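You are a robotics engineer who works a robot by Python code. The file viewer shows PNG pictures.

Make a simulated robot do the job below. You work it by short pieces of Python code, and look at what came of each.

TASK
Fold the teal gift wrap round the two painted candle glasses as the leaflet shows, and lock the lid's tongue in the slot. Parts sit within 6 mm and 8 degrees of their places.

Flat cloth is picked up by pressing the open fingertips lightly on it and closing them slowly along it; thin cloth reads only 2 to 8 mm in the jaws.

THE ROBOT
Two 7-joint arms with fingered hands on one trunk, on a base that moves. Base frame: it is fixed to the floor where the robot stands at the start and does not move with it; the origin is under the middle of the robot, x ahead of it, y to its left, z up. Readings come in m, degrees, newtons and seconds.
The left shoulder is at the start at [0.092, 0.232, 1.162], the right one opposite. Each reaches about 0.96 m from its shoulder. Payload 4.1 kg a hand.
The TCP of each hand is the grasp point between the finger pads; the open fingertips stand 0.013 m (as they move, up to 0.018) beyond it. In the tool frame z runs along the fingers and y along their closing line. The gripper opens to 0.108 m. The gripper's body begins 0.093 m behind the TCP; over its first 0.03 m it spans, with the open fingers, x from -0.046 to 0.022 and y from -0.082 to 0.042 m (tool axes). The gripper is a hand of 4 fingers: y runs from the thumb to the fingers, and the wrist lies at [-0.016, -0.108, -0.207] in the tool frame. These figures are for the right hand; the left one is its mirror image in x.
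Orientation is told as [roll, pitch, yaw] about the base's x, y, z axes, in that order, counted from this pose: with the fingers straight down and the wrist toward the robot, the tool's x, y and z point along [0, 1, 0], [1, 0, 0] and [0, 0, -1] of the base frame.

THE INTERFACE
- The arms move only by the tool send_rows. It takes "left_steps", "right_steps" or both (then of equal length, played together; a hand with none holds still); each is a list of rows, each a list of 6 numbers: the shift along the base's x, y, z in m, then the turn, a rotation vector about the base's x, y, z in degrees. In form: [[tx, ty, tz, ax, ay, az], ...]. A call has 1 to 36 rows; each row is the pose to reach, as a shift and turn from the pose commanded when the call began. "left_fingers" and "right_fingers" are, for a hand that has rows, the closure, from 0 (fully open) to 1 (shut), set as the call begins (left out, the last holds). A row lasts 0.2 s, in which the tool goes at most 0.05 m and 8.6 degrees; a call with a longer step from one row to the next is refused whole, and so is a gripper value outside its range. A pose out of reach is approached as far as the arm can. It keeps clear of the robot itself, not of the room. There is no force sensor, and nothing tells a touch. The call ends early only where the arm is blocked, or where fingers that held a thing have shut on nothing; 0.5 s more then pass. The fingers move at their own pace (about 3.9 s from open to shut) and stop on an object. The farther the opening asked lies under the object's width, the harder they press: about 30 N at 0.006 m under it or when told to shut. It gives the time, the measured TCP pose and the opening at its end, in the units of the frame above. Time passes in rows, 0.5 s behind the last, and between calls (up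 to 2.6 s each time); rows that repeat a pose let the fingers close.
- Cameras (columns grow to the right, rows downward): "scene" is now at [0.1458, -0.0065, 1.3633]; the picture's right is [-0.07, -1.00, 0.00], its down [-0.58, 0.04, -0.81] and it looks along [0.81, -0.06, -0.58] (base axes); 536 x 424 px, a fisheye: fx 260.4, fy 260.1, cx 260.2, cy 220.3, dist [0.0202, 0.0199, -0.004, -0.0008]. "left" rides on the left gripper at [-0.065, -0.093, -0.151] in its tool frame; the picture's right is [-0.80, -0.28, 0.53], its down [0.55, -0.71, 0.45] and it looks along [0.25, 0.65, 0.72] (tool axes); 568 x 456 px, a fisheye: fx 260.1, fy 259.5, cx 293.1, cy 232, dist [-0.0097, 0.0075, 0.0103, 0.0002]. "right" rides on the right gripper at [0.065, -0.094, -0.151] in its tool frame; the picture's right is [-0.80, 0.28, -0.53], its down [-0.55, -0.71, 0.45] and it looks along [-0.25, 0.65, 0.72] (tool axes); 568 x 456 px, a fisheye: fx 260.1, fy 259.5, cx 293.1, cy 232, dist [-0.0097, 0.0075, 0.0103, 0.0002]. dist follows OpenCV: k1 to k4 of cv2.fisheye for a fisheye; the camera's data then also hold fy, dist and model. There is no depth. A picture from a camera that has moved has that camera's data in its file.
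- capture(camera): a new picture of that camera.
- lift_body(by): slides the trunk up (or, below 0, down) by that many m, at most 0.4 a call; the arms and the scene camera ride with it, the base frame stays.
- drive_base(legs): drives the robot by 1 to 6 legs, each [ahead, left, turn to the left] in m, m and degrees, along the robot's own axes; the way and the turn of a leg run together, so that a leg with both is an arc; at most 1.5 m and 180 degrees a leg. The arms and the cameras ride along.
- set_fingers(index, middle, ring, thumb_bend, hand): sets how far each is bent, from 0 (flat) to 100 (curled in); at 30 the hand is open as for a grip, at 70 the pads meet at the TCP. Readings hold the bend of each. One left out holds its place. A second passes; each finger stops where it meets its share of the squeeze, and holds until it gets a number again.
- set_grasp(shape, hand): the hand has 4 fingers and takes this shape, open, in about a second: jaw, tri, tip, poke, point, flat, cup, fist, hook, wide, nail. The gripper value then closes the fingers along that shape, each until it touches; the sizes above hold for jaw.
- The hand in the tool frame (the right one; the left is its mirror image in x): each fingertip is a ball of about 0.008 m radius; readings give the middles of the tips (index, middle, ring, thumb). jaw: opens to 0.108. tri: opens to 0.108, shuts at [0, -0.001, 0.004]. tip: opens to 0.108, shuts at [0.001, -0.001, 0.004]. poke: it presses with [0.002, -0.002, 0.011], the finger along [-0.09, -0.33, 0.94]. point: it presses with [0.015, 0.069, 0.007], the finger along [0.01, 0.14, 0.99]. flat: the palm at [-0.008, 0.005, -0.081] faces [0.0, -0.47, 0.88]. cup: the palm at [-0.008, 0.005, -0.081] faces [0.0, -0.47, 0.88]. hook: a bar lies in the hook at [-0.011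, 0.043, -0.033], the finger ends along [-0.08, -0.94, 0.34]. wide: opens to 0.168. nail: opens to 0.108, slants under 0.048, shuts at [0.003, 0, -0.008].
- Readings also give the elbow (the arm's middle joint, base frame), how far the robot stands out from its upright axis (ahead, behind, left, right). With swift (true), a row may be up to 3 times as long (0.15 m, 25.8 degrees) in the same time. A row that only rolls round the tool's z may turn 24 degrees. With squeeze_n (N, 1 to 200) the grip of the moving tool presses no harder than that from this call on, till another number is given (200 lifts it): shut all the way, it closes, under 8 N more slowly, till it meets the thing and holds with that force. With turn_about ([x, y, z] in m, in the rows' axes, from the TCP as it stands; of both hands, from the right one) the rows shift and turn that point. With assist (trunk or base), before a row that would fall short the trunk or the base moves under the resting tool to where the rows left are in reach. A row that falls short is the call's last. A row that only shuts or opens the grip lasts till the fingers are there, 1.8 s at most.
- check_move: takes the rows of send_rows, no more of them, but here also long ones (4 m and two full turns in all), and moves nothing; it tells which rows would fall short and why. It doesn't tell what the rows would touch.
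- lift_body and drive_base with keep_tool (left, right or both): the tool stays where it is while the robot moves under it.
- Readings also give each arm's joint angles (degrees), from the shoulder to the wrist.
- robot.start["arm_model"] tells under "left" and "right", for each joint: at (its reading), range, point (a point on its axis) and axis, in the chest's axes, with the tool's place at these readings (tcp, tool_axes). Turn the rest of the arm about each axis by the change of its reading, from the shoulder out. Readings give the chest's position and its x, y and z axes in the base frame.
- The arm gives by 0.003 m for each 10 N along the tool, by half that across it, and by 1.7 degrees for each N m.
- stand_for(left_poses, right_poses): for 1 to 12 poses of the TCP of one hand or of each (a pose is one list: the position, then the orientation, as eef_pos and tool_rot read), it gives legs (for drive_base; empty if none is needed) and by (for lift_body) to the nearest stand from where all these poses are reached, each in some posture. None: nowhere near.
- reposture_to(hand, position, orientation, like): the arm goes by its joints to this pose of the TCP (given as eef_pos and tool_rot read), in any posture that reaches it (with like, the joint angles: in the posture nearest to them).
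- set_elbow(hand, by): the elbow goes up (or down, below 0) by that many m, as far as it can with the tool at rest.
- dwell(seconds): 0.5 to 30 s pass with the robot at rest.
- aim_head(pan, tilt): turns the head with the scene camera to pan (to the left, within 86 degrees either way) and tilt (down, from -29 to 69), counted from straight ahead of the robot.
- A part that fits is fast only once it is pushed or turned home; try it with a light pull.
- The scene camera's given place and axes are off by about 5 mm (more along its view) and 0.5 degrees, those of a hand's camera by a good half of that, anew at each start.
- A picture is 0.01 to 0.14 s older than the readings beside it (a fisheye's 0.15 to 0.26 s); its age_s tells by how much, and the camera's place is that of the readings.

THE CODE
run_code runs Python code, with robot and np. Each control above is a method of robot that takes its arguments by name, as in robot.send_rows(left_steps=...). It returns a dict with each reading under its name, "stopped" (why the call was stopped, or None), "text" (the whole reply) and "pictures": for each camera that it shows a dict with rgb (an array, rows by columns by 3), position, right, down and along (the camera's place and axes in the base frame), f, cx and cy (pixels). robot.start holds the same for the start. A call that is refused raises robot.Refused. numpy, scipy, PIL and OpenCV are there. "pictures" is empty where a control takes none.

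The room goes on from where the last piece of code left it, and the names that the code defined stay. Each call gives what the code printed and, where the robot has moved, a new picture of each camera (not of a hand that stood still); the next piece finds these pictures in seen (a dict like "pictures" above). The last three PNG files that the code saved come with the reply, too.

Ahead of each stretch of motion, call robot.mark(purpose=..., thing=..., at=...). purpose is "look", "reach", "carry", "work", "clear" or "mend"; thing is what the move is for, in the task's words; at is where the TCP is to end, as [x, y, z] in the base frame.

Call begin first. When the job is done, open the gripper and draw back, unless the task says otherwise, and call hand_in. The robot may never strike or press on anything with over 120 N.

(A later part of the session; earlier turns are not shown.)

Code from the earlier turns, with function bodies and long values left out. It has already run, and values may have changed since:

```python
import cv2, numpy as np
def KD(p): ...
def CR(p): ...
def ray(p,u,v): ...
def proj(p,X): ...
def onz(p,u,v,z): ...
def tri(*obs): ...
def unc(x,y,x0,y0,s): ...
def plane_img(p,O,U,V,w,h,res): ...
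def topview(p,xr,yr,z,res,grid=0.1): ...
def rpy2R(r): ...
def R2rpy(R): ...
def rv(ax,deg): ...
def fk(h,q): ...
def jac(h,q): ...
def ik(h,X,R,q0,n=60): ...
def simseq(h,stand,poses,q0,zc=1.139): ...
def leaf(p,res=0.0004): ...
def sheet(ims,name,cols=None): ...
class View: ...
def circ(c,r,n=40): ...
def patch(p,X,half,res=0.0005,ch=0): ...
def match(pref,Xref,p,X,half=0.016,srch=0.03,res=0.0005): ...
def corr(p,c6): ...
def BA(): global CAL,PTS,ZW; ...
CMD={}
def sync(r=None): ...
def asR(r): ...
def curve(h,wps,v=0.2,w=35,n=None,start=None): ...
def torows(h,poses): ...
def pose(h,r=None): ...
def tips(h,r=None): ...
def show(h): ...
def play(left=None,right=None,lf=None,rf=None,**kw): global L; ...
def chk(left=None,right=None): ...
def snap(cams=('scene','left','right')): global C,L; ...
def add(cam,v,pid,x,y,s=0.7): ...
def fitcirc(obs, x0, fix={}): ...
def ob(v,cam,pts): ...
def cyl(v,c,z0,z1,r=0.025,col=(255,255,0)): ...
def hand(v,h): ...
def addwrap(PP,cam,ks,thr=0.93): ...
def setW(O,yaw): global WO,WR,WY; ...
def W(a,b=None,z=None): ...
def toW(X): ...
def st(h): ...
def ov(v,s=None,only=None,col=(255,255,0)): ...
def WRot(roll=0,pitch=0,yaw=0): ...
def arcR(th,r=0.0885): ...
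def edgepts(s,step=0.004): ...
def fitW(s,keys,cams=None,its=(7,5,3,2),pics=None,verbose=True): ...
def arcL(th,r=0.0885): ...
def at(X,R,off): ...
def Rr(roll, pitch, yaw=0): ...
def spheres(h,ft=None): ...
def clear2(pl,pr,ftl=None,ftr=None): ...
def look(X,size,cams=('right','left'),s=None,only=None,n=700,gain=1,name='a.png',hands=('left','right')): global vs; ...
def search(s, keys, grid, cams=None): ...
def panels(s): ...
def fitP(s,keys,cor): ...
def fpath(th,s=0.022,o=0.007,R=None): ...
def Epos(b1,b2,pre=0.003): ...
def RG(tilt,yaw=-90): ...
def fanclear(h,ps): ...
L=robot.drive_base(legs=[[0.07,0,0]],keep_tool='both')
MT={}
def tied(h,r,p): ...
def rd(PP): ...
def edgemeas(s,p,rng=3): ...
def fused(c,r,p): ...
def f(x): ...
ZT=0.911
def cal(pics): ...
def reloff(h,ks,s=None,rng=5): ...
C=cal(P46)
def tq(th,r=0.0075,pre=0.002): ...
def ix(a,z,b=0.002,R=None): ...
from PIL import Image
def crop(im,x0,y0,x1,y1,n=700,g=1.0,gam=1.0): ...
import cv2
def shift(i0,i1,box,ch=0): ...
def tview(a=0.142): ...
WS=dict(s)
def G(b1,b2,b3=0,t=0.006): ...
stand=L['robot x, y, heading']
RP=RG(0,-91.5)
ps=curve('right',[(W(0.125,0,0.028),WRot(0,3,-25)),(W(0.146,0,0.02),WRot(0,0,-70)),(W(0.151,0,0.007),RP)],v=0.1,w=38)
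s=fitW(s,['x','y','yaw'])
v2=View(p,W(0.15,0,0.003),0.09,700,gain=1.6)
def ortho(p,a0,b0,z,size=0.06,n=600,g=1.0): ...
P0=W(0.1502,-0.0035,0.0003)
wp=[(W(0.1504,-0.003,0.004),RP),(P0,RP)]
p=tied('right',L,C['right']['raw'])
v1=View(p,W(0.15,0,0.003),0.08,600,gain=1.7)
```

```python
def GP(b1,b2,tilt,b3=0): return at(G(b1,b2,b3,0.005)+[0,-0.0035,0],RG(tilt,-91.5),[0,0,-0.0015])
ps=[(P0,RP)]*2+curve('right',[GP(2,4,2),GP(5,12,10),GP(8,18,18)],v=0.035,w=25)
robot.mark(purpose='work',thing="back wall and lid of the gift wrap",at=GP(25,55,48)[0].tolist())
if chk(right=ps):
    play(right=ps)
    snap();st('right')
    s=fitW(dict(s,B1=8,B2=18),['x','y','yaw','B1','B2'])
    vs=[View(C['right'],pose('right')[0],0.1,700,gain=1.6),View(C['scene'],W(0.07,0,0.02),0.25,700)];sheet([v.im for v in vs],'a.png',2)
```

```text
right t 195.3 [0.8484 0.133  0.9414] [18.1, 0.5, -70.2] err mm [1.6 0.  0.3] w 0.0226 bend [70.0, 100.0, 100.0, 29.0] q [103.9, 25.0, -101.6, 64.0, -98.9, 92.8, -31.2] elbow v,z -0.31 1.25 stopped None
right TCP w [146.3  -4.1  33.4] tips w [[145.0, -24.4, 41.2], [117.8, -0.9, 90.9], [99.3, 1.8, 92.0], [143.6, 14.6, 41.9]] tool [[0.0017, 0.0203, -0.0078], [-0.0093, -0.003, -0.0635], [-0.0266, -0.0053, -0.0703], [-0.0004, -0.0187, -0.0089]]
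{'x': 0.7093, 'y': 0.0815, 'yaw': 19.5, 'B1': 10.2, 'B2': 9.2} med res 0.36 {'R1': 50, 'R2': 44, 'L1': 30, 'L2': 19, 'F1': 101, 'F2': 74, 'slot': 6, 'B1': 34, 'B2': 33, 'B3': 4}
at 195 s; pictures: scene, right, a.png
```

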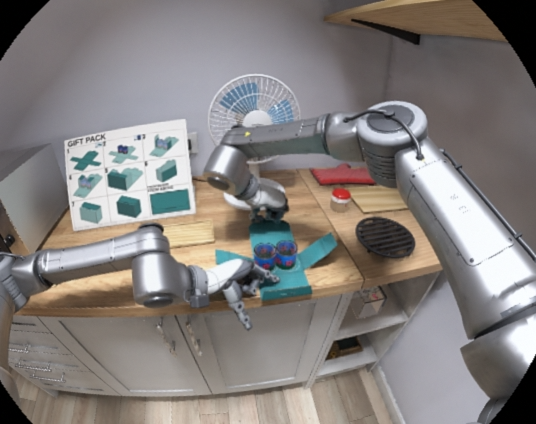

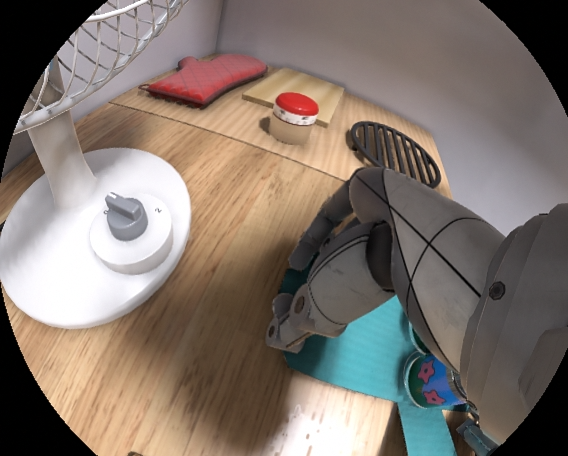

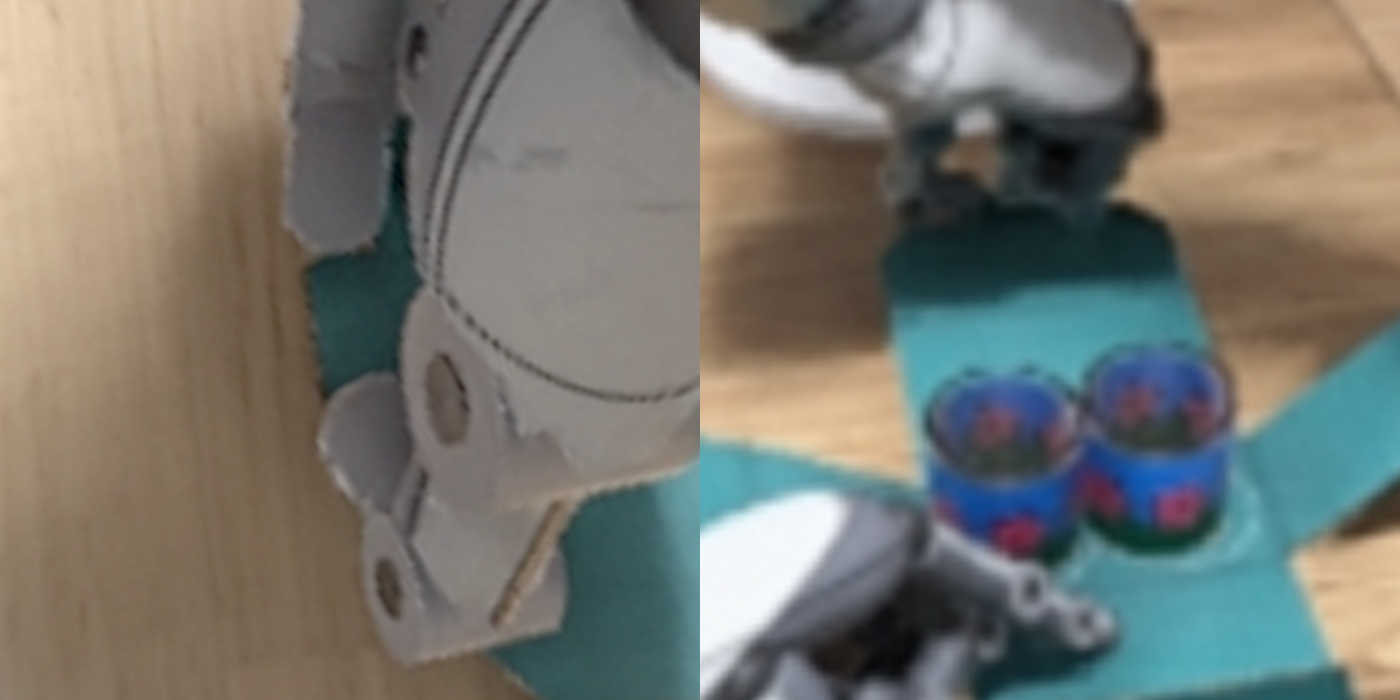

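```python
ps=curve('right',[GP(13,30,32),GP(18,45,43),GP(22,58,48)],v=0.05,w=25)
ps2=curve('right',[GP(24,72,48),GP(26,85,48)],v=0.04,w=25,start=ps[-1])
clear2([pose('left')],ps);clear2([pose('left')],ps2)
def gview():
    global vs
    vs=[View(C['right'],pose('right')[0],0.1,700,gain=1.6),View(C['scene'],W(0.03,0,0.05),0.33,700),View(C['left'],W(0.06,0,0.06),0.25,700)];sheet([v.im for v in vs],'a.png',2)
if chk(right=ps):
    play(right=ps)
    snap();st('right')
    s=fitW(dict(s,B1=23,B2=54),['x','y','yaw','B1','B2']);gview()
```

```text
hand-hand clearance (0.042, 8, 'mcp', 'palm')
hand-hand clearance (0.036, 4, 'mcp', 'palm')
right t 197.6 [0.8095 0.1178 0.9865] [48.2, 1.1, -69.9] err mm [ 0.9 -0.4  0.4] w 0.0222 bend [70.0, 100.0, 100.0, 28.0] q [111.6, 29.7, -106.3, 94.0, -114.7, 92.5, 9.8] elbow v,z -0.33 1.31 stopped None
right TCP w [104.5  -4.2  78.5] tips w [[99.2, -23.0, 84.9], [51.1, -0.9, 113.9], [34.5, 1.8, 105.6], [98.8, 15.1, 83.6]] tool [[0.0017, 0.0188, -0.0082], [-0.0093, -0.003, -0.0635], [-0.0266, -0.0053, -0.0703], [-0.0005, -0.0193, -0.0077]]
{'x': 0.6915, 'y': 0.0759, 'yaw': 18.9, 'B1': 32.5, 'B2': 14.5} med res 0.52 {'R1': 51, 'R2': 56, 'L2': 5, 'F1': 52, 'F2': 25, 'B1': 37, 'B2': 27, 'base': 1, 'L1': 12, 'B3': 3}
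at 198 s; pictures: scene, right, a.png
```

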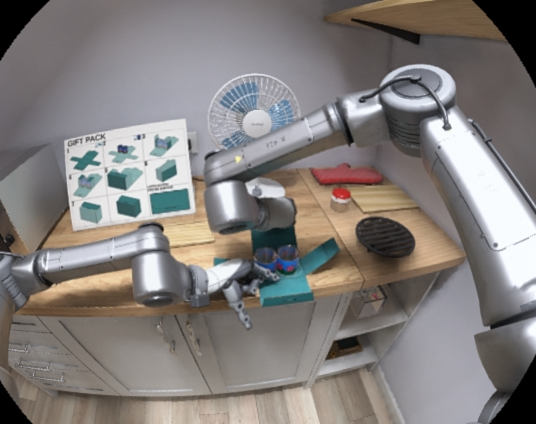

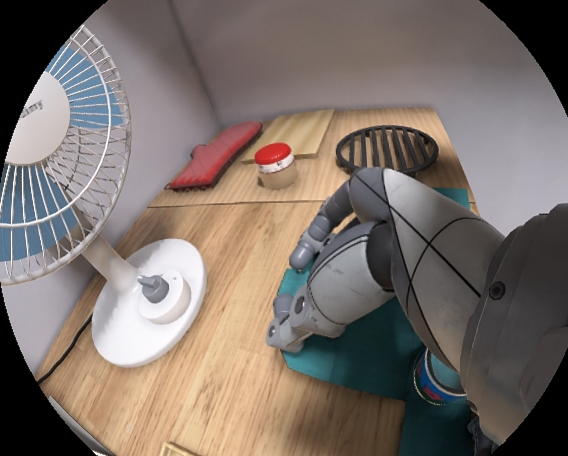

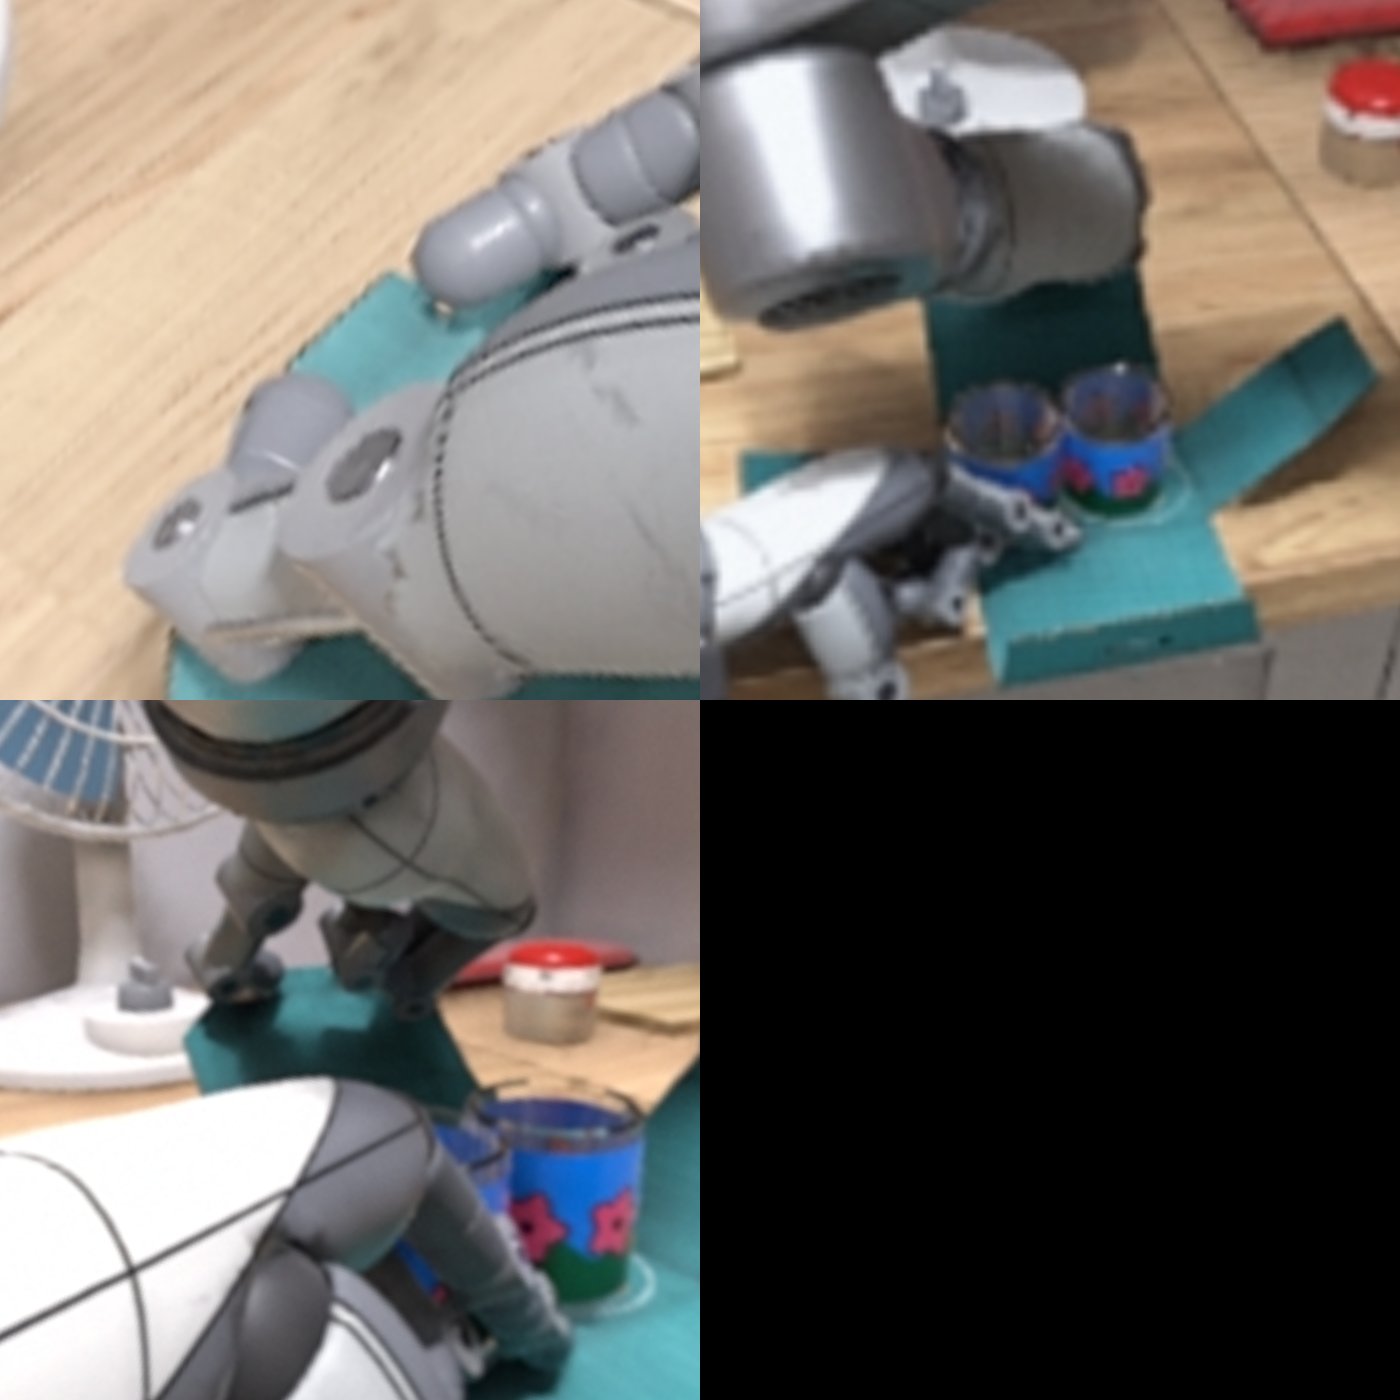

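```python
s2=fitW(dict(s,pitch=0,z=ZT),['x','y','z','yaw','pitch','B1','B2','B3','F1','F2','R1','L1'])
s2=fitW(s2,['x','y','z','yaw','pitch','B1','B2','B3','F1','F2','R1','L1'])
print(toW([s2['x'],s2['y'],s2['z']]))
st('left');print(L['left_tool_rot'],R2rpy(CMD['left'][1]),toW(CMD['left'][0]))
vs=[View(C['left'],tips('left')[0],0.06,700,gain=1.6),View(C['scene'],W(0.0,0,0.03),0.3,700),View(C['left'],W(-0.02,-0.02,0.03),0.25,700),View(C['right'],W(0.02,0.04,0.03),0.25,700,gain=1.5)]
for v in vs[1:]:ov(v,s2,None)
hand(vs[0],'left')
sheet([v.im for v in vs],'a.png',2)
```

```text
{'x': 0.6909, 'y': 0.0761, 'z': 0.9118, 'yaw': 18.8, 'pitch': -0.2, 'B1': 32.4, 'B2': 11.1, 'B3': 13.8, 'F1': 0.1, 'F2': 92.3, 'R1': 43.6, 'L1': 24.5} med res 0.39 {'base': 2, 'R1': 51, 'R2': 55, 'L2': 9, 'F1': 52, 'F2': 25, 'B1': 37, 'B2': 27, 'L1': 12, 'B3': 3}
{'x': 0.6908, 'y': 0.0761, 'z': 0.9118, 'yaw': 18.8, 'pitch': -0.2, 'B1': 32.4, 'B2': 11.2, 'B3': 13.4, 'F1': 0.1, 'F2': 92.3, 'R1': 43.6, 'L1': 24.5} med res 0.40 {'base': 1, 'R1': 51, 'R2': 55, 'L2': 9, 'F1': 52, 'F2': 25, 'B1': 37, 'B2': 27, 'L1': 12, 'B3': 3}
[-0.0212 -0.0003  0.0038]
left TCP w [-98.8  51.4  -1.4] tips w [[-52.0, 12.2, 11.5], [-86.3, 87.7, 33.8], [-77.0, 104.6, 31.3], [-142.2, 91.0, -21.6]] tool [[-0.0007, 0.0623, 0.003], [0.01, -0.0036, -0.051], [0.0268, -0.0071, -0.06], [0.0069, -0.0617, 0.0021]]
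[-33.3, -13.9, -16.7] [-33.     -12.     -16.8481] [-0.1008  0.0507 -0.0085]
at 198 s; pictures: a.png
```

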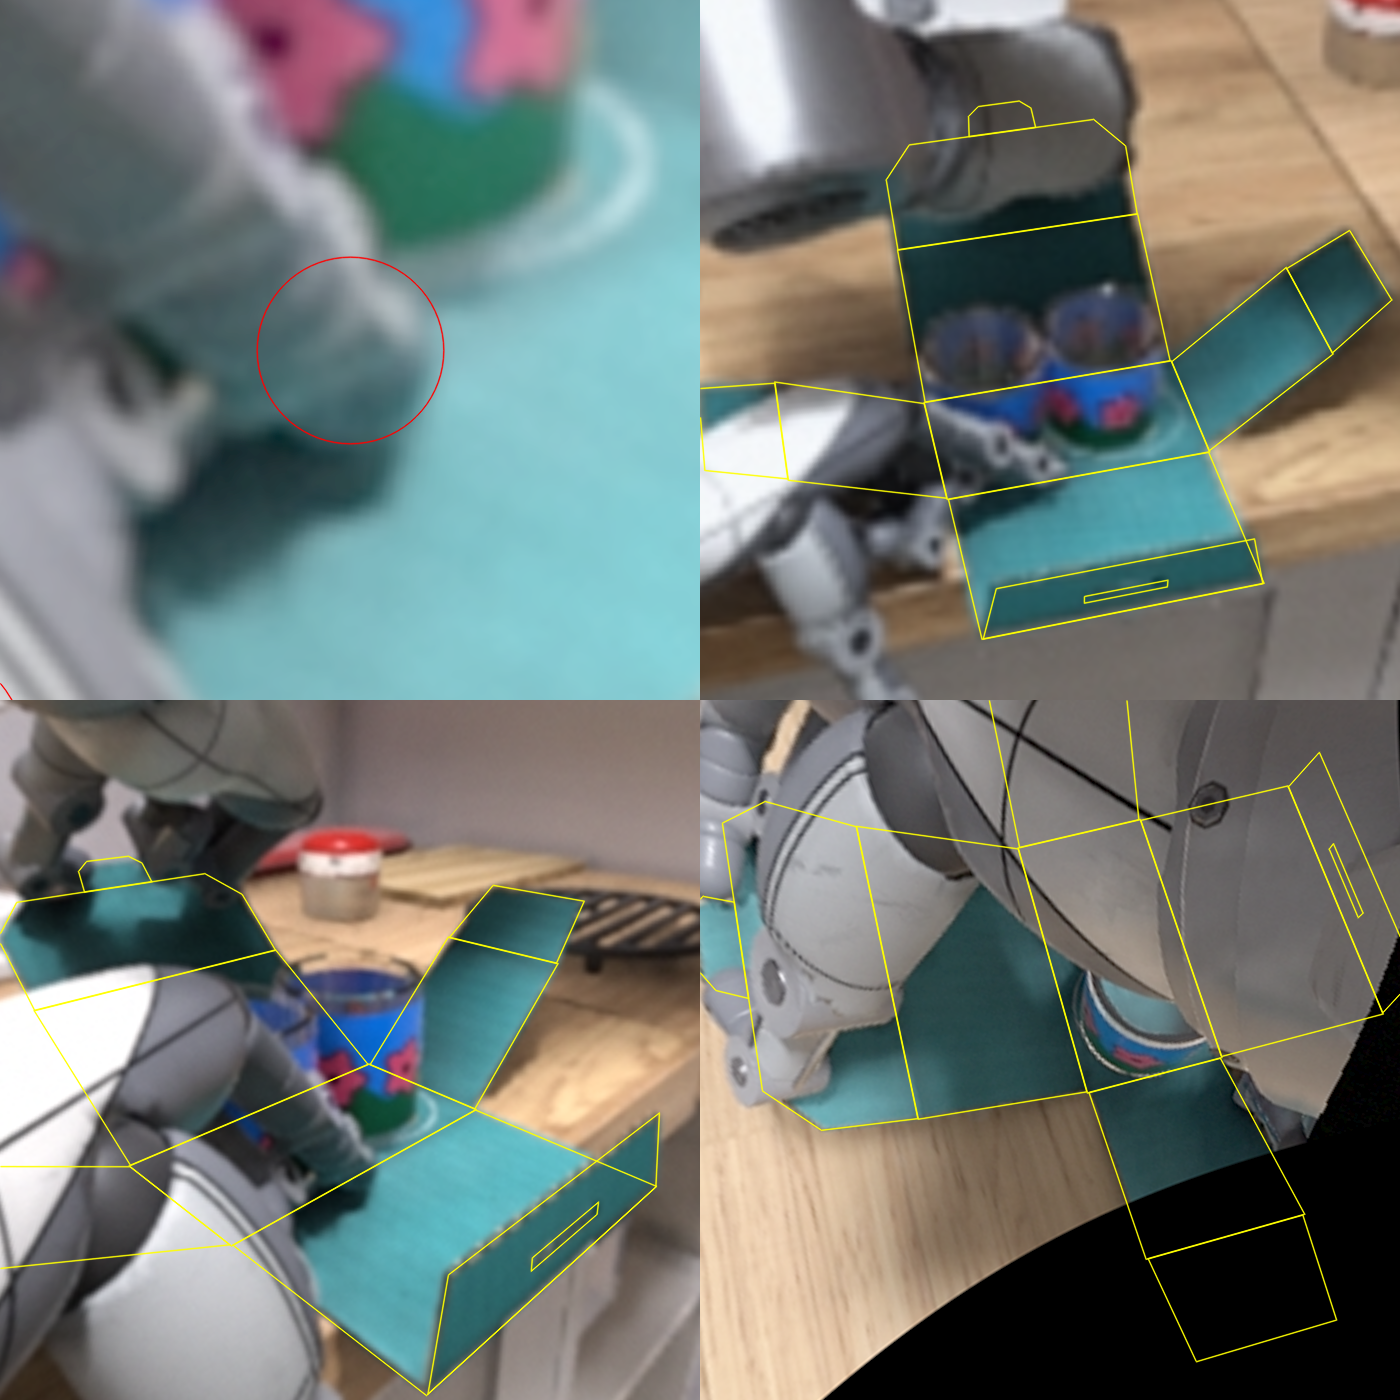

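```python
s=dict(s2,pitch=0,z=ZT);s=fitW(s,['x','y','yaw','B1','B2']);setW([s['x'],s['y'],0.908],s['yaw']);WS=dict(s)
CMD['left']=pose('left');st('left')
lp=curve('left',[(W(-0.088,0.047,0.022),WRot(-23,-10,-28)),(W(-0.097,0.022,0.030),WRot(-7,-3,-11)),(W(-0.099,0.0,0.026),WRot(0,0,0))],v=0.08,w=28)
print(len(lp),chk(left=lp));clear2(lp,[pose('right')])
simseq('left',stand,lp[::3]+[lp[-1]],L['left_joint angles'])
for p_,R_ in lp: print(np.round(toW(p_+np.array([[0.01,0.008,-0.03],[0.028,0.004,-0.04],[0,0.045,0.004],[0,-0.045,0.003]])@R_.T)*1000).tolist())
```

```text
{'x': 0.6911, 'y': 0.0759, 'yaw': 19.0, 'B1': 33.5, 'B2': 9.5} med res 0.43 {'base': 3, 'R1': 51, 'R2': 55, 'L2': 9, 'F1': 51, 'F2': 25, 'B1': 38, 'B2': 26, 'L1': 12, 'B3': 3}
left TCP w [-79.7  49.1  -1.4] tips w [[-31.4, 11.7, 11.5], [-68.6, 85.9, 33.8], [-59.9, 103.0, 31.3], [-124.6, 87.0, -21.6]] tool [[-0.0007, 0.0623, 0.003], [0.01, -0.0036, -0.051], [0.0268, -0.0071, -0.06], [0.0069, -0.0617, 0.0021]]
11 True
hand-hand clearance (0.013, 4, 'palm', 'wrist')
   [0.598 0.096 0.912] [-31. -13. -15.] err 0.000 [  59.   53.  -61.  123. -128.   40. -113.] elbow uvz [0.54 0.4  1.06] wr [0.55 0.06 1.05]
   [0.592 0.089 0.932] [-20.  -9.  -7.] err 0.000 [  67.   45.  -58.  130. -135.   70.  -99.] elbow uvz [0.58 0.34 1.08] wr [0.5  0.01 1.1 ]
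   [0.592 0.072 0.938] [-10.  -4.   4.] err 0.000 [  75.   33.  -60.  126. -134.   94.  -89.] elbow uvz [0.61 0.25 1.1 ] wr [ 0.48 -0.06  1.13]
   [0.596 0.048 0.935] [-1. -1. 17.] err 0.000 [  81.   21.  -63.  116. -131.  110.  -81.] elbow uvz [0.62 0.16 1.11] wr [ 0.47 -0.14  1.14]
   [0.597 0.044 0.934] [ 0.  0. 19.] err 0.000 [  84.   20.  -65.  113. -128.  110.  -78.] elbow uvz [0.62 0.15 1.13] wr [ 0.47 -0.15  1.14]
[[-65.0, 68.0, 26.0], [-57.0, 87.0, 24.0], [-46.0, 22.0, 11.0], [-118.0, 72.0, -9.0]]
[[-70.0, 67.0, 37.0], [-63.0, 86.0, 37.0], [-48.0, 24.0, 20.0], [-123.0, 71.0, 3.0]]
[[-74.0, 64.0, 46.0], [-68.0, 84.0, 47.0], [-49.0, 25.0, 26.0], [-127.0, 67.0, 10.0]]
[[-77.0, 61.0, 50.0], [-72.0, 81.0, 52.0], [-49.0, 24.0, 27.0], [-129.0, 63.0, 15.0]]
[[-79.0, 55.0, 53.0], [-76.0, 76.0, 57.0], [-49.0, 22.0, 29.0], [-132.0, 56.0, 18.0]]
[[-82.0, 49.0, 56.0], [-80.0, 69.0, 61.0], [-50.0, 19.0, 29.0], [-135.0, 48.0, 21.0]]
[[-85.0, 42.0, 58.0], [-85.0, 61.0, 64.0], [-51.0, 16.0, 29.0], [-138.0, 39.0, 23.0]]
[[-88.0, 34.0, 59.0], [-89.0, 53.0, 66.0], [-53.0, 13.0, 28.0], [-141.0, 30.0, 25.0]]
[[-90.0, 25.0, 59.0], [-92.0, 44.0, 67.0], [-54.0, 9.0, 27.0], [-143.0, 19.0, 25.0]]
[[-91.0, 15.0, 57.0], [-94.0, 34.0, 67.0], [-54.0, 3.0, 24.0], [-144.0, 7.0, 24.0]]
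[[-91.0, 10.0, 56.0], [-95.0, 28.0, 66.0], [-54.0, -0.0, 22.0], [-144.0, 0.0, 23.0]]
at 198 s; pictures: scene
```

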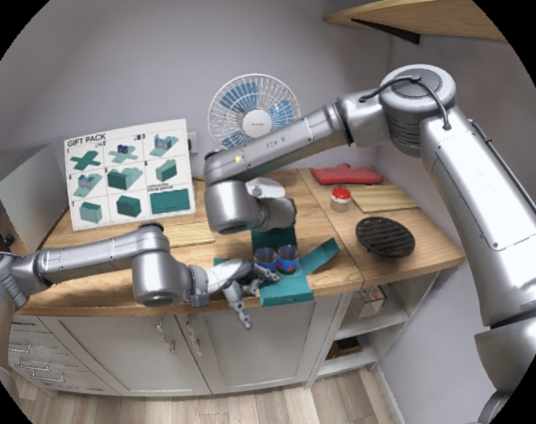

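```python
p0,R0_=CMD['right']
ps=curve('right',[(p0+WR@[-0.007,0,0.0135],WR@rv([0,1,0],-7)@WR.T@R0_)],v=0.04,w=20)
clear2([pose('left')],ps)
if chk(right=ps):
    play(right=ps)
    snap();s=fitW(dict(s,B1=41,B2=12,x=s['x']+0.003),['x','y','yaw','B1','B2','pitch','F1'])
    gview()
```

```text
hand-hand clearance (0.033, 2, 'palm', 'wrist')
right t 198.7 [0.8025 0.1161 1.0007] [55.0, 1.2, -69.9] err mm [0.5 0.2 1.1] w 0.0222 bend [70.0, 100.0, 100.0, 28.0] q [112.8, 29.3, -107.1, 98.2, -118.7, 95.0, 17.7] elbow v,z -0.32 1.31 stopped None
{'x': 0.6917, 'y': 0.0759, 'yaw': 19.2, 'B1': 35.5, 'B2': 1.0, 'pitch': -6.0, 'F1': 6.6} med res 0.55 {'base': 2, 'R1': 50, 'R2': 53, 'L2': 8, 'F1': 55, 'F2': 29, 'B1': 38, 'B2': 19, 'L1': 11, 'B3': 3}
at 199 s; pictures: scene, right, a.png
```

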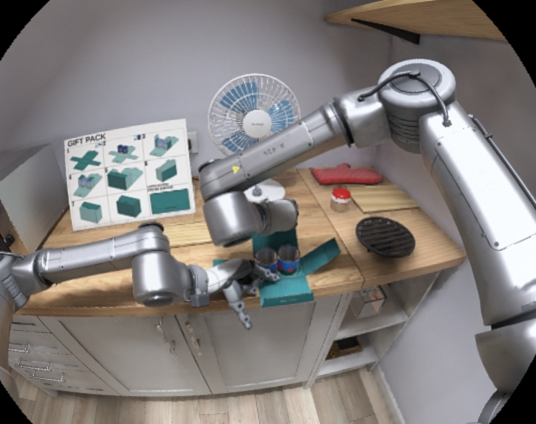

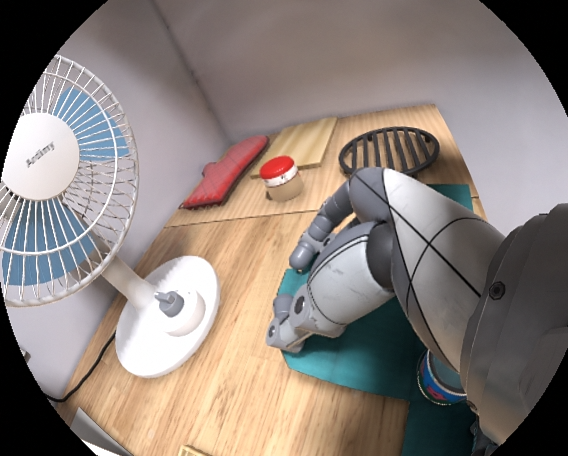

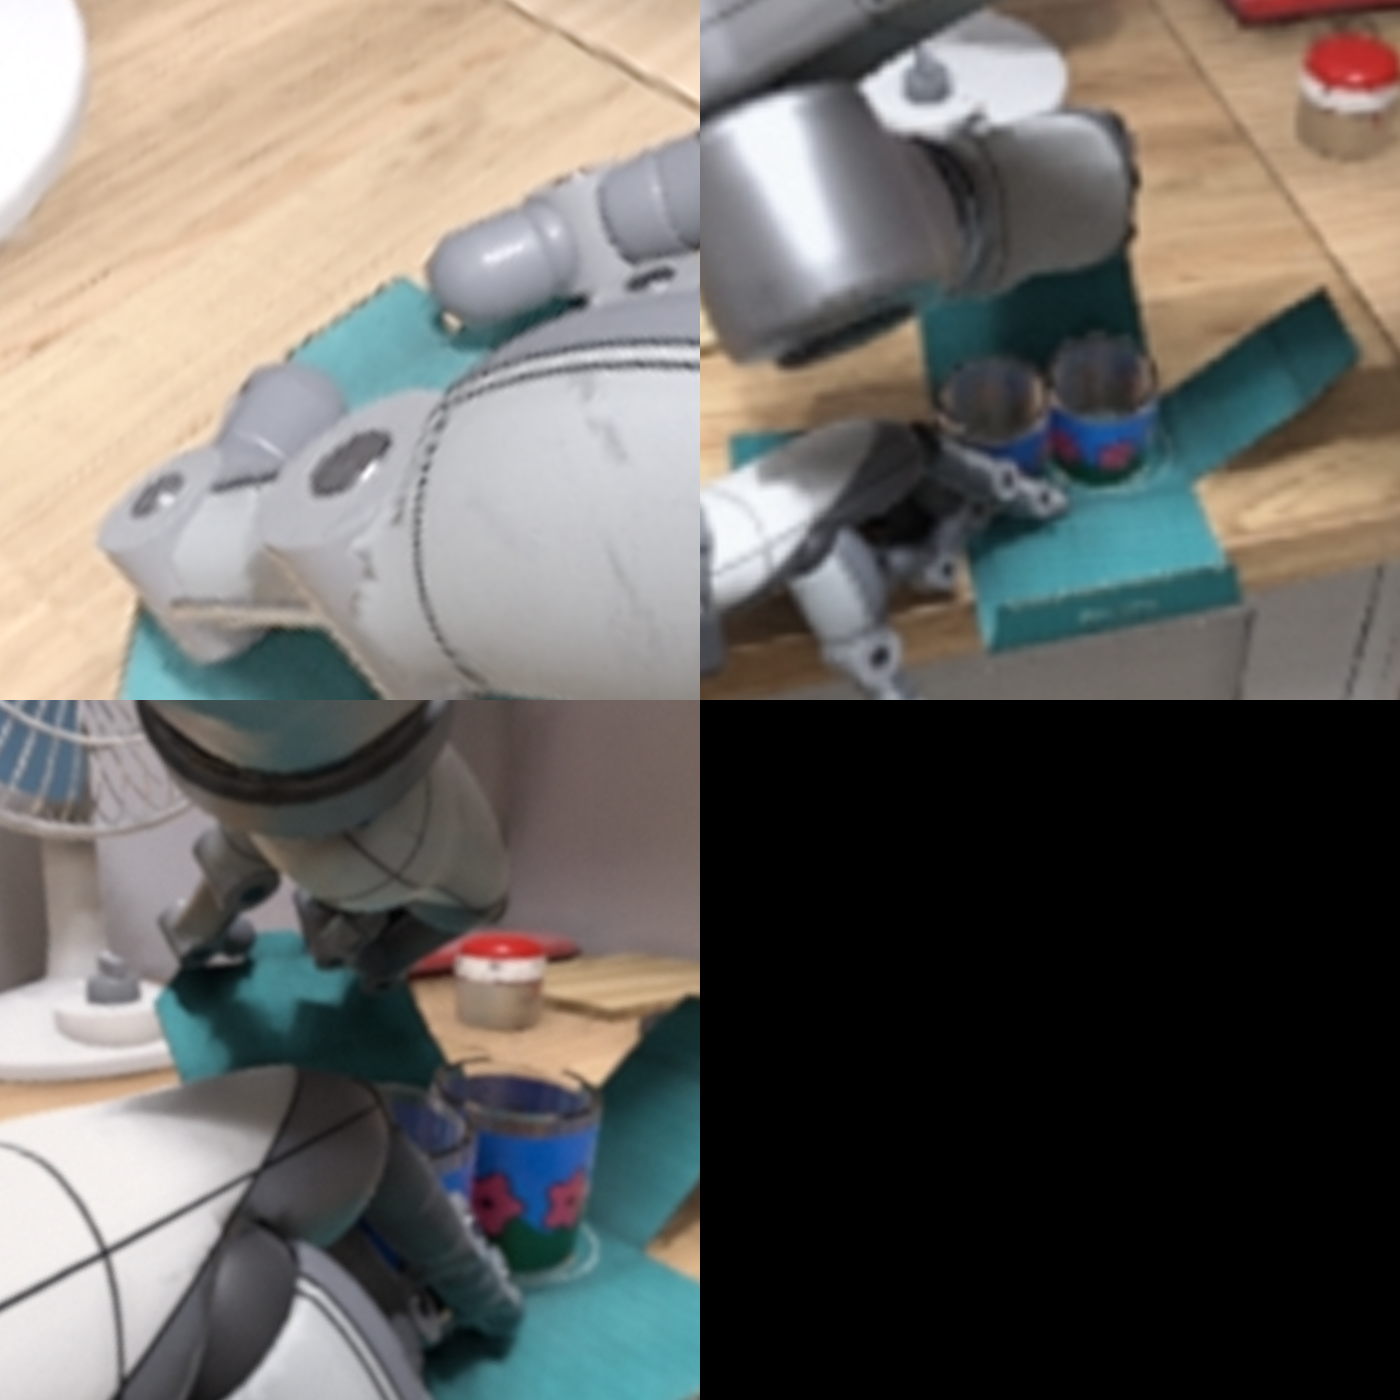

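```python
sA=fitW(dict(s,z=ZT+0.002),['x','y','z','yaw','B1','B2','pitch','F1'])
robot.mark(purpose='reach',thing="front flap of the gift wrap",at=W(-0.099,0,0.018).tolist())
L=robot.drive_base(legs=[[-0.065,0,0]],keep_tool='both');print(L['text'].split('time_s')[0],L['robot x, y, heading'],L['chest position'])
show('left');show('right')
snap();sB=fitW(sA,['x','y','z','yaw','B1','B2','pitch','F1']);gview();stand=L['robot x, y, heading']
```

```text
{'x': 0.6906, 'y': 0.0761, 'z': 0.9143, 'yaw': 18.8, 'B1': 33.1, 'B2': 9.3, 'pitch': -5.3, 'F1': 4.8} med res 0.35 {'base': 1, 'R1': 51, 'R2': 57, 'L2': 8, 'F1': 55, 'F2': 28, 'B1': 36, 'B2': 16, 'L1': 11, 'B3': 3}
 [0.0676, -0.0106, 15.3] [0.0712, -0.0108, 1.1362]
left t 201.3 [0.5994 0.0962 0.9073] [-33.4, -14.0, -16.6] err mm [-0.4 -0.2  0.7] w 0.1027 bend [31.0, 93.0, 95.0, 32.0] q [65.2, 53.4, -69.3, 109.3, -112.3, 26.2, -128.7] elbow v,z 0.39 1.09 stopped None
right t 201.3 [0.8011 0.1154 1.    ] [55.0, 1.2, -69.9] err mm [-0.9 -0.5  0.4] w 0.0227 bend [70.0, 100.0, 100.0, 28.0] q [110.5, 28.1, -107.5, 86.0, -120.8, 89.2, 9.0] elbow v,z -0.31 1.30 stopped None
{'x': 0.6896, 'y': 0.0759, 'z': 0.9141, 'yaw': 19.5, 'B1': 32.0, 'B2': 11.3, 'pitch': -6.3, 'F1': 5.5} med res 0.31 {'base': 2, 'R1': 48, 'R2': 58, 'L2': 2, 'F1': 54, 'F2': 31, 'B1': 37, 'B2': 19, 'L1': 12, 'B3': 3}
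at 201 s; pictures: scene, a.png
```

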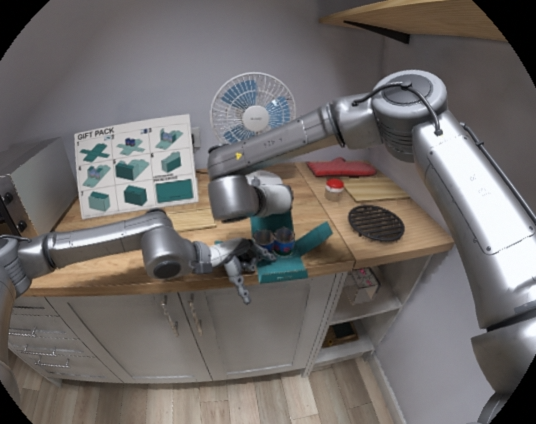

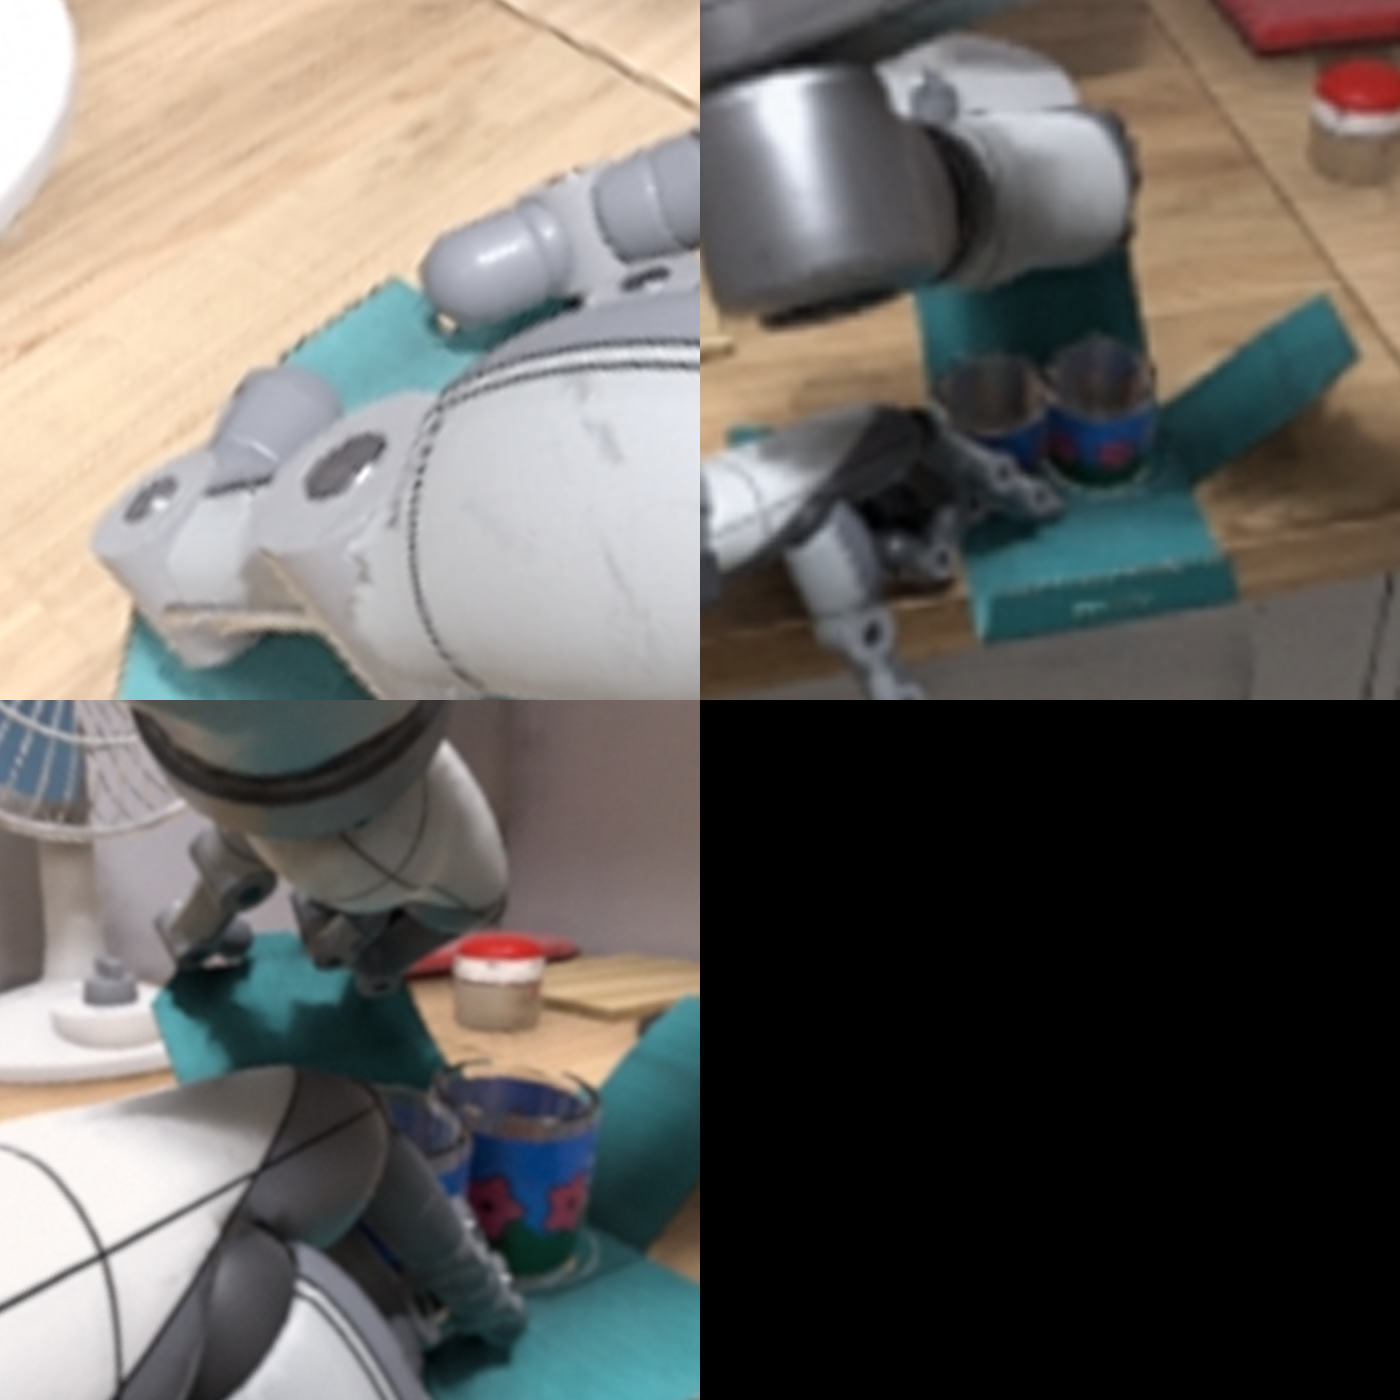

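```python
def glclear(h,ps,ft=None,gl=((0,0.035),(0,-0.015))):
    c,r_,n_=spheres(h,ft);best=(9,)
    for i,(p,R) in enumerate(ps):
        X=toW(p+c@R.T)
        for g in gl:
            dr=np.linalg.norm(X[:,:2]-g,axis=1)-0.024;dz=X[:,2]-0.060
            D=np.where((dr<0)&(dz<0),np.maximum(dr,dz),np.hypot(np.maximum(dr,0),np.maximum(dz,0)))-r_;best=min(best,(round(float(D.min()),3),i,n_[D.argmin()]))
    print(h,'glass clearance',best);return best[0]
def GP(b1,b2,tilt): return at(G(b1,b2,tilt+10-b1-b2,0.006)+[0,bG,0],WR@rv([0,1,0],55-tilt)@WR.T@R55,[0,0,-0.0015])
R55=CMD['right'][1];bG=toW(CMD['right'][0])[1];print(toW(CMD['right'][0]),toW(GP(39,11,55)[0]))
for b in[(28,15,53),(23,35,55),(22,55,55),(24,76,55),(26,85,55)]:
    print(b,np.round(toW(GP(*b)[0]),3));glclear('right',[GP(*b)]);clear2([pose('left')],[GP(*b)])
pl,Rl=CMD['left'];n=4
lp=curve('left',[(pl+WR@[-0.001,0,-0.006],Rl)],n=n);rp=curve('right',[GP(28,15,53)],n=n)
robot.mark(purpose='work',thing="back wall and lid of the gift wrap",at=GP(24,76,55)[0].tolist())
if chk(lp,rp) and clear2(lp,rp)>0.015:
    play(lp,rp);st('left');snap();s=fitW(dict(s,B1=28,B2=15,B3=20,pitch=0,F1=0,z=ZT),['x','y','yaw','B1','B2']);gview()
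```

```text
[0.1179 0.0019 0.0916] [0.1167 0.0019 0.0867]
(28, 15, 53) [0.128 0.002 0.071]
right glass clearance (0.027, 0, 'mcp')
hand-hand clearance (0.023, 0, 'palm', 'wrist')
(23, 35, 55) [0.122 0.002 0.074]
right glass clearance (0.026, 0, 'mcp')
hand-hand clearance (0.017, 0, 'palm', 'wrist')
(22, 55, 55) [0.108 0.002 0.078]
right glass clearance (0.027, 0, 'f2')
hand-hand clearance (0.019, 0, 'palm', 'wrist')
(24, 76, 55) [0.089 0.002 0.081]
right glass clearance (0.02, 0, 'f2')
hand-hand clearance (0.02, 0, 'mcp', 'palm')
(26, 85, 55) [0.079 0.002 0.081]
right glass clearance (0.018, 0, 'f2')
hand-hand clearance (0.02, 0, 'mcp', 'palm')
hand-hand clearance (0.029, 2, 'palm', 'wrist')
left t 202.6 [0.5987 0.0956 0.9032] [-33.5, -14.5, -16.8] err mm [-0.2 -0.5  2.6] w 0.099 bend [30.0, 93.0, 95.0, 32.0] q [64.4, 53.2, -69.1, 109.3, -113.4, 25.4, -128.7] elbow v,z 0.39 1.08 stopped None
right t 202.6 [0.8113 0.1198 0.9783] [53.1, 1.2, -70.0] err mm [-0.7  0.4 -1.1] w 0.0228 bend [70.0, 100.0, 100.0, 28.0] q [108.4, 26.8, -107.7, 82.2, -120.7, 87.6, 6.6] elbow v,z -0.31 1.28 stopped None
left TCP w [-81.   48.7  -4.8] tips w [[-32.3, 10.3, 10.1], [-70.0, 85.8, 30.1], [-61.6, 102.4, 28.3], [-125.6, 86.5, -25.6]] tool [[-0.0016, 0.0637, 0.0024], [0.01, -0.0036, -0.051], [0.0259, -0.0069, -0.0603], [0.0069, -0.0617, 0.0021]]
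{'x': 0.6886, 'y': 0.0756, 'yaw': 19.1, 'B1': 30.8, 'B2': 8.2} med res 0.40 {'base': 1, 'R1': 51, 'R2': 62, 'F1': 52, 'F2': 30, 'B1': 34, 'B2': 21, 'B3': 4, 'L1': 10}
at 203 s; pictures: scene, right, left, a.png
```

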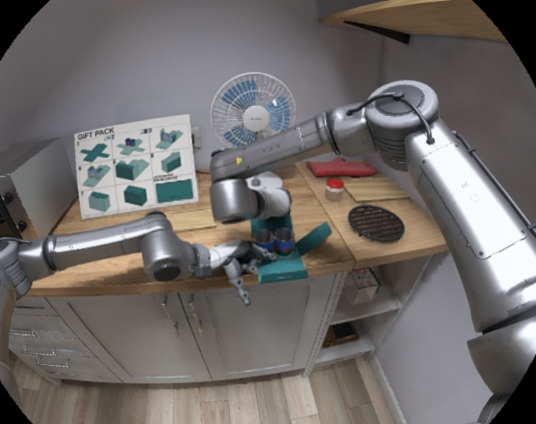

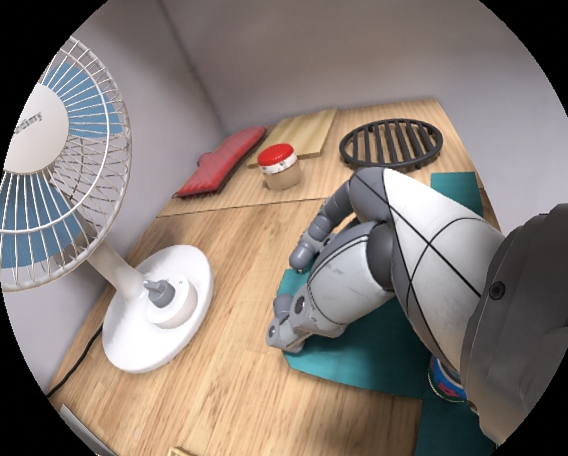

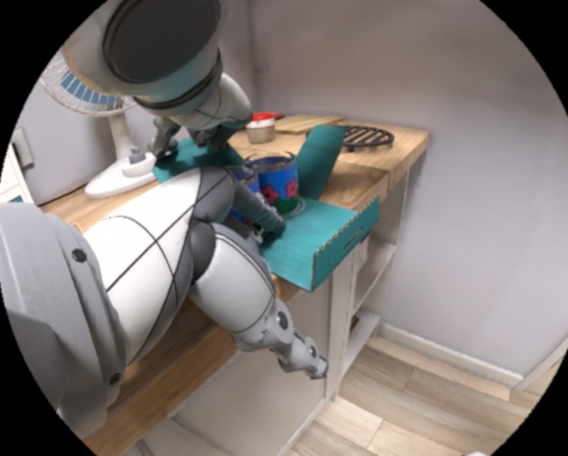

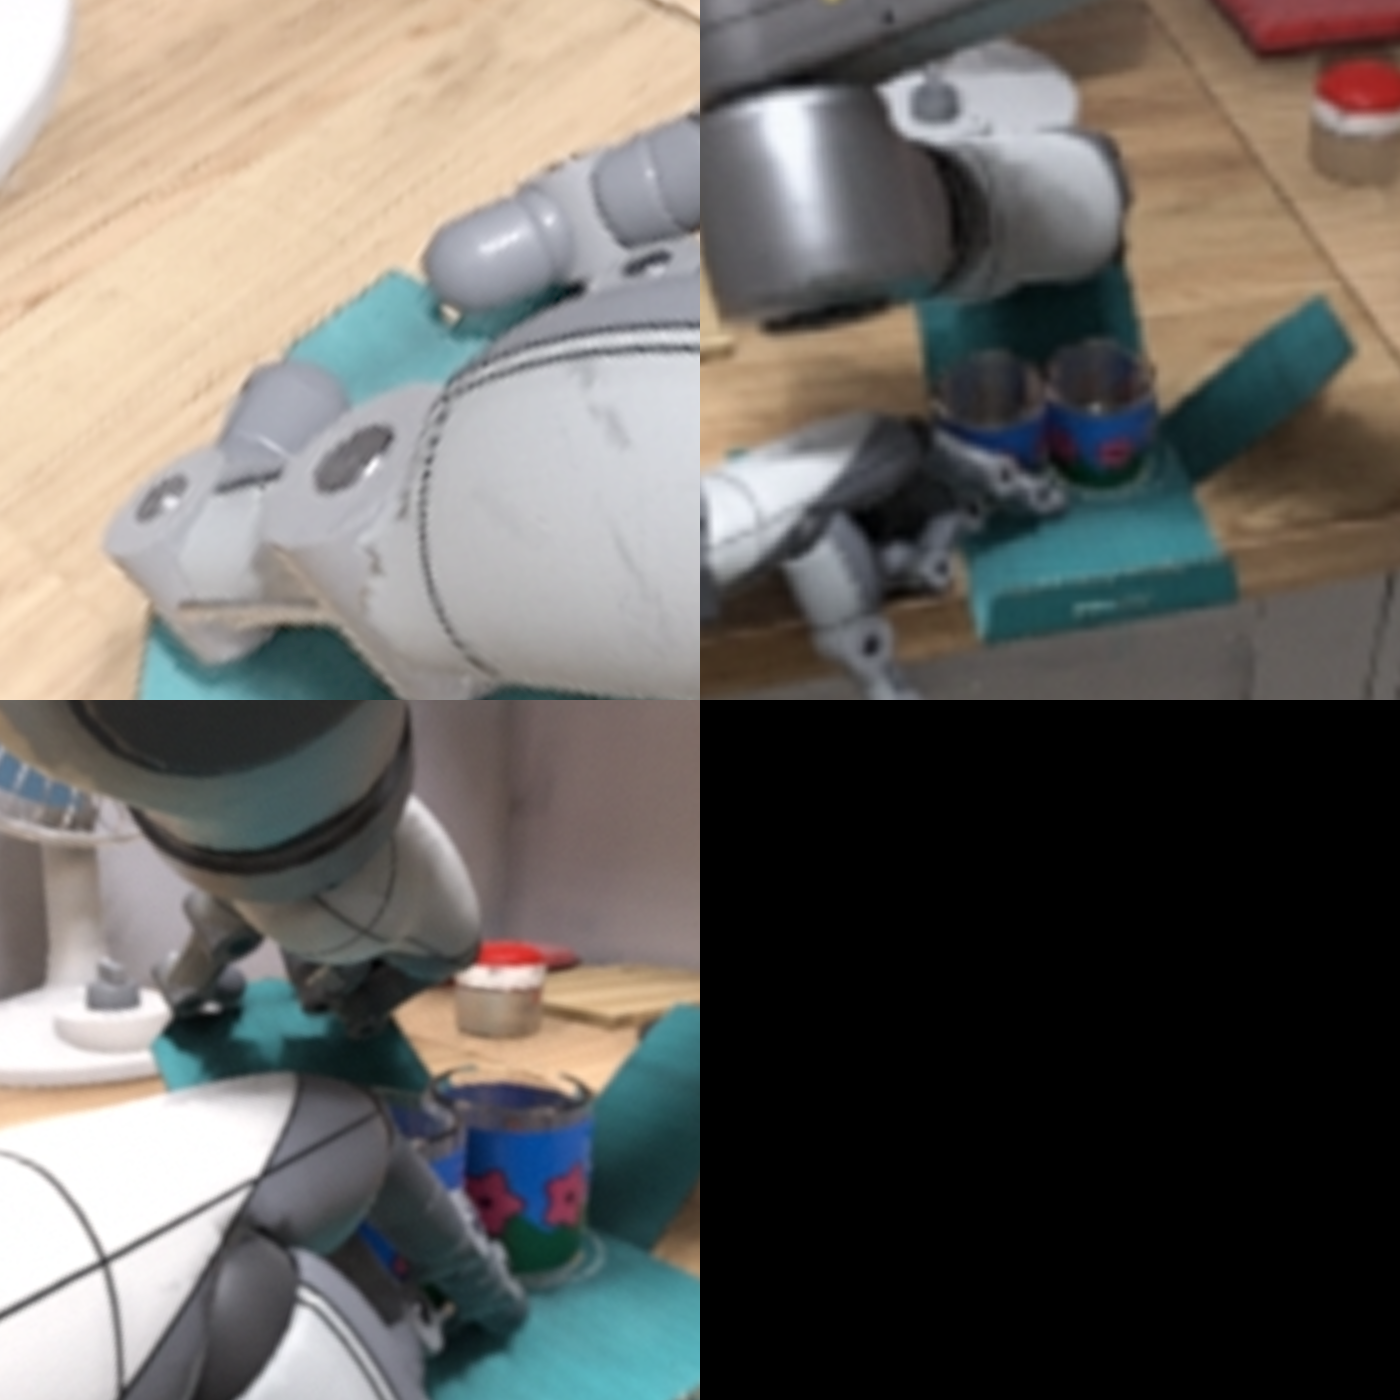

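```python
pl,Rl=CMD['left'];tl=np.array([-0.001,0.063,0.003]);X=pl+Rl@tl
Rn=rpy2R([-27,-12,-16.7]);lt_=(X+[0,0,-0.006]-Rn@tl,Rn)
dA=-0.002
def GP2(b1,b2,t):p,R=GP(b1,b2,t);return p+WR@[dA,0,0.002],R
lp=curve('left',[lt_],n=3)+[lt_]*4
rp=[CMD['right']]*2+curve('right',[GP2(20,28,50),GP2(19,42,50)],n=5)
glclear('left',lp);glclear('right',rp)
if chk(lp,rp) and clear2(lp,rp)>0.011:
    play(lp,rp);st('left');snap();s=fitW(dict(s,B1=21,B2=36,B3=0,pitch=0,F1=0,z=ZT),['x','y','yaw','B1','B2']);gview()
```

```text
left glass clearance (-0.011, 0, 'f0')
right glass clearance (0.027, 0, 'mcp')
hand-hand clearance (0.023, 2, 'palm', 'wrist')
left t 206.8 [0.6007 0.0965 0.9076] [-27.3, -15.0, -16.9] err mm [ 2.4  0.5 10.7] w 0.0993 bend [34.0, 93.0, 95.0, 32.0] q [65.6, 52.2, -66.4, 112.4, -122.2, 33.8, -122.3] elbow v,z 0.38 1.08 stopped stopped in row 6 (right hand): the held thing left the tool; the commanded pose is now the measured one
!! resync left
right t 206.8 [0.8066 0.1191 0.9778] [50.3, 1.2, -69.9] err mm [ 2.9  2.5 -2.1] w 0.0092 bend [73.0, 95.0, 96.0, 31.0] q [108.4, 27.3, -107.0, 82.1, -118.5, 87.5, 4.0] elbow v,z -0.31 1.28 stopped stopped in row 6 (right hand): the held thing left the tool; the commanded pose is now the measured one
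!! resync right
left TCP w [-78.8  48.9  -0.4] tips w [[-36.1, 17.2, 8.3], [-71.3, 83.3, 38.0], [-62.7, 100.2, 36.7], [-123.0, 87.2, -21.2]] tool [[0.0019, 0.0536, 0.0051], [0.01, -0.0036, -0.051], [0.0269, -0.0068, -0.0592], [0.0069, -0.0617, 0.0021]]
{'x': 0.6856, 'y': 0.0776, 'yaw': 18.5, 'B1': 10.8, 'B2': 8.3} med res 0.35 {'base': 1, 'R1': 52, 'R2': 61, 'L2': 4, 'F1': 51, 'F2': 28, 'B1': 27, 'B2': 29, 'L1': 10, 'B3': 2}
at 207 s; pictures: scene, right, left, a.png
```

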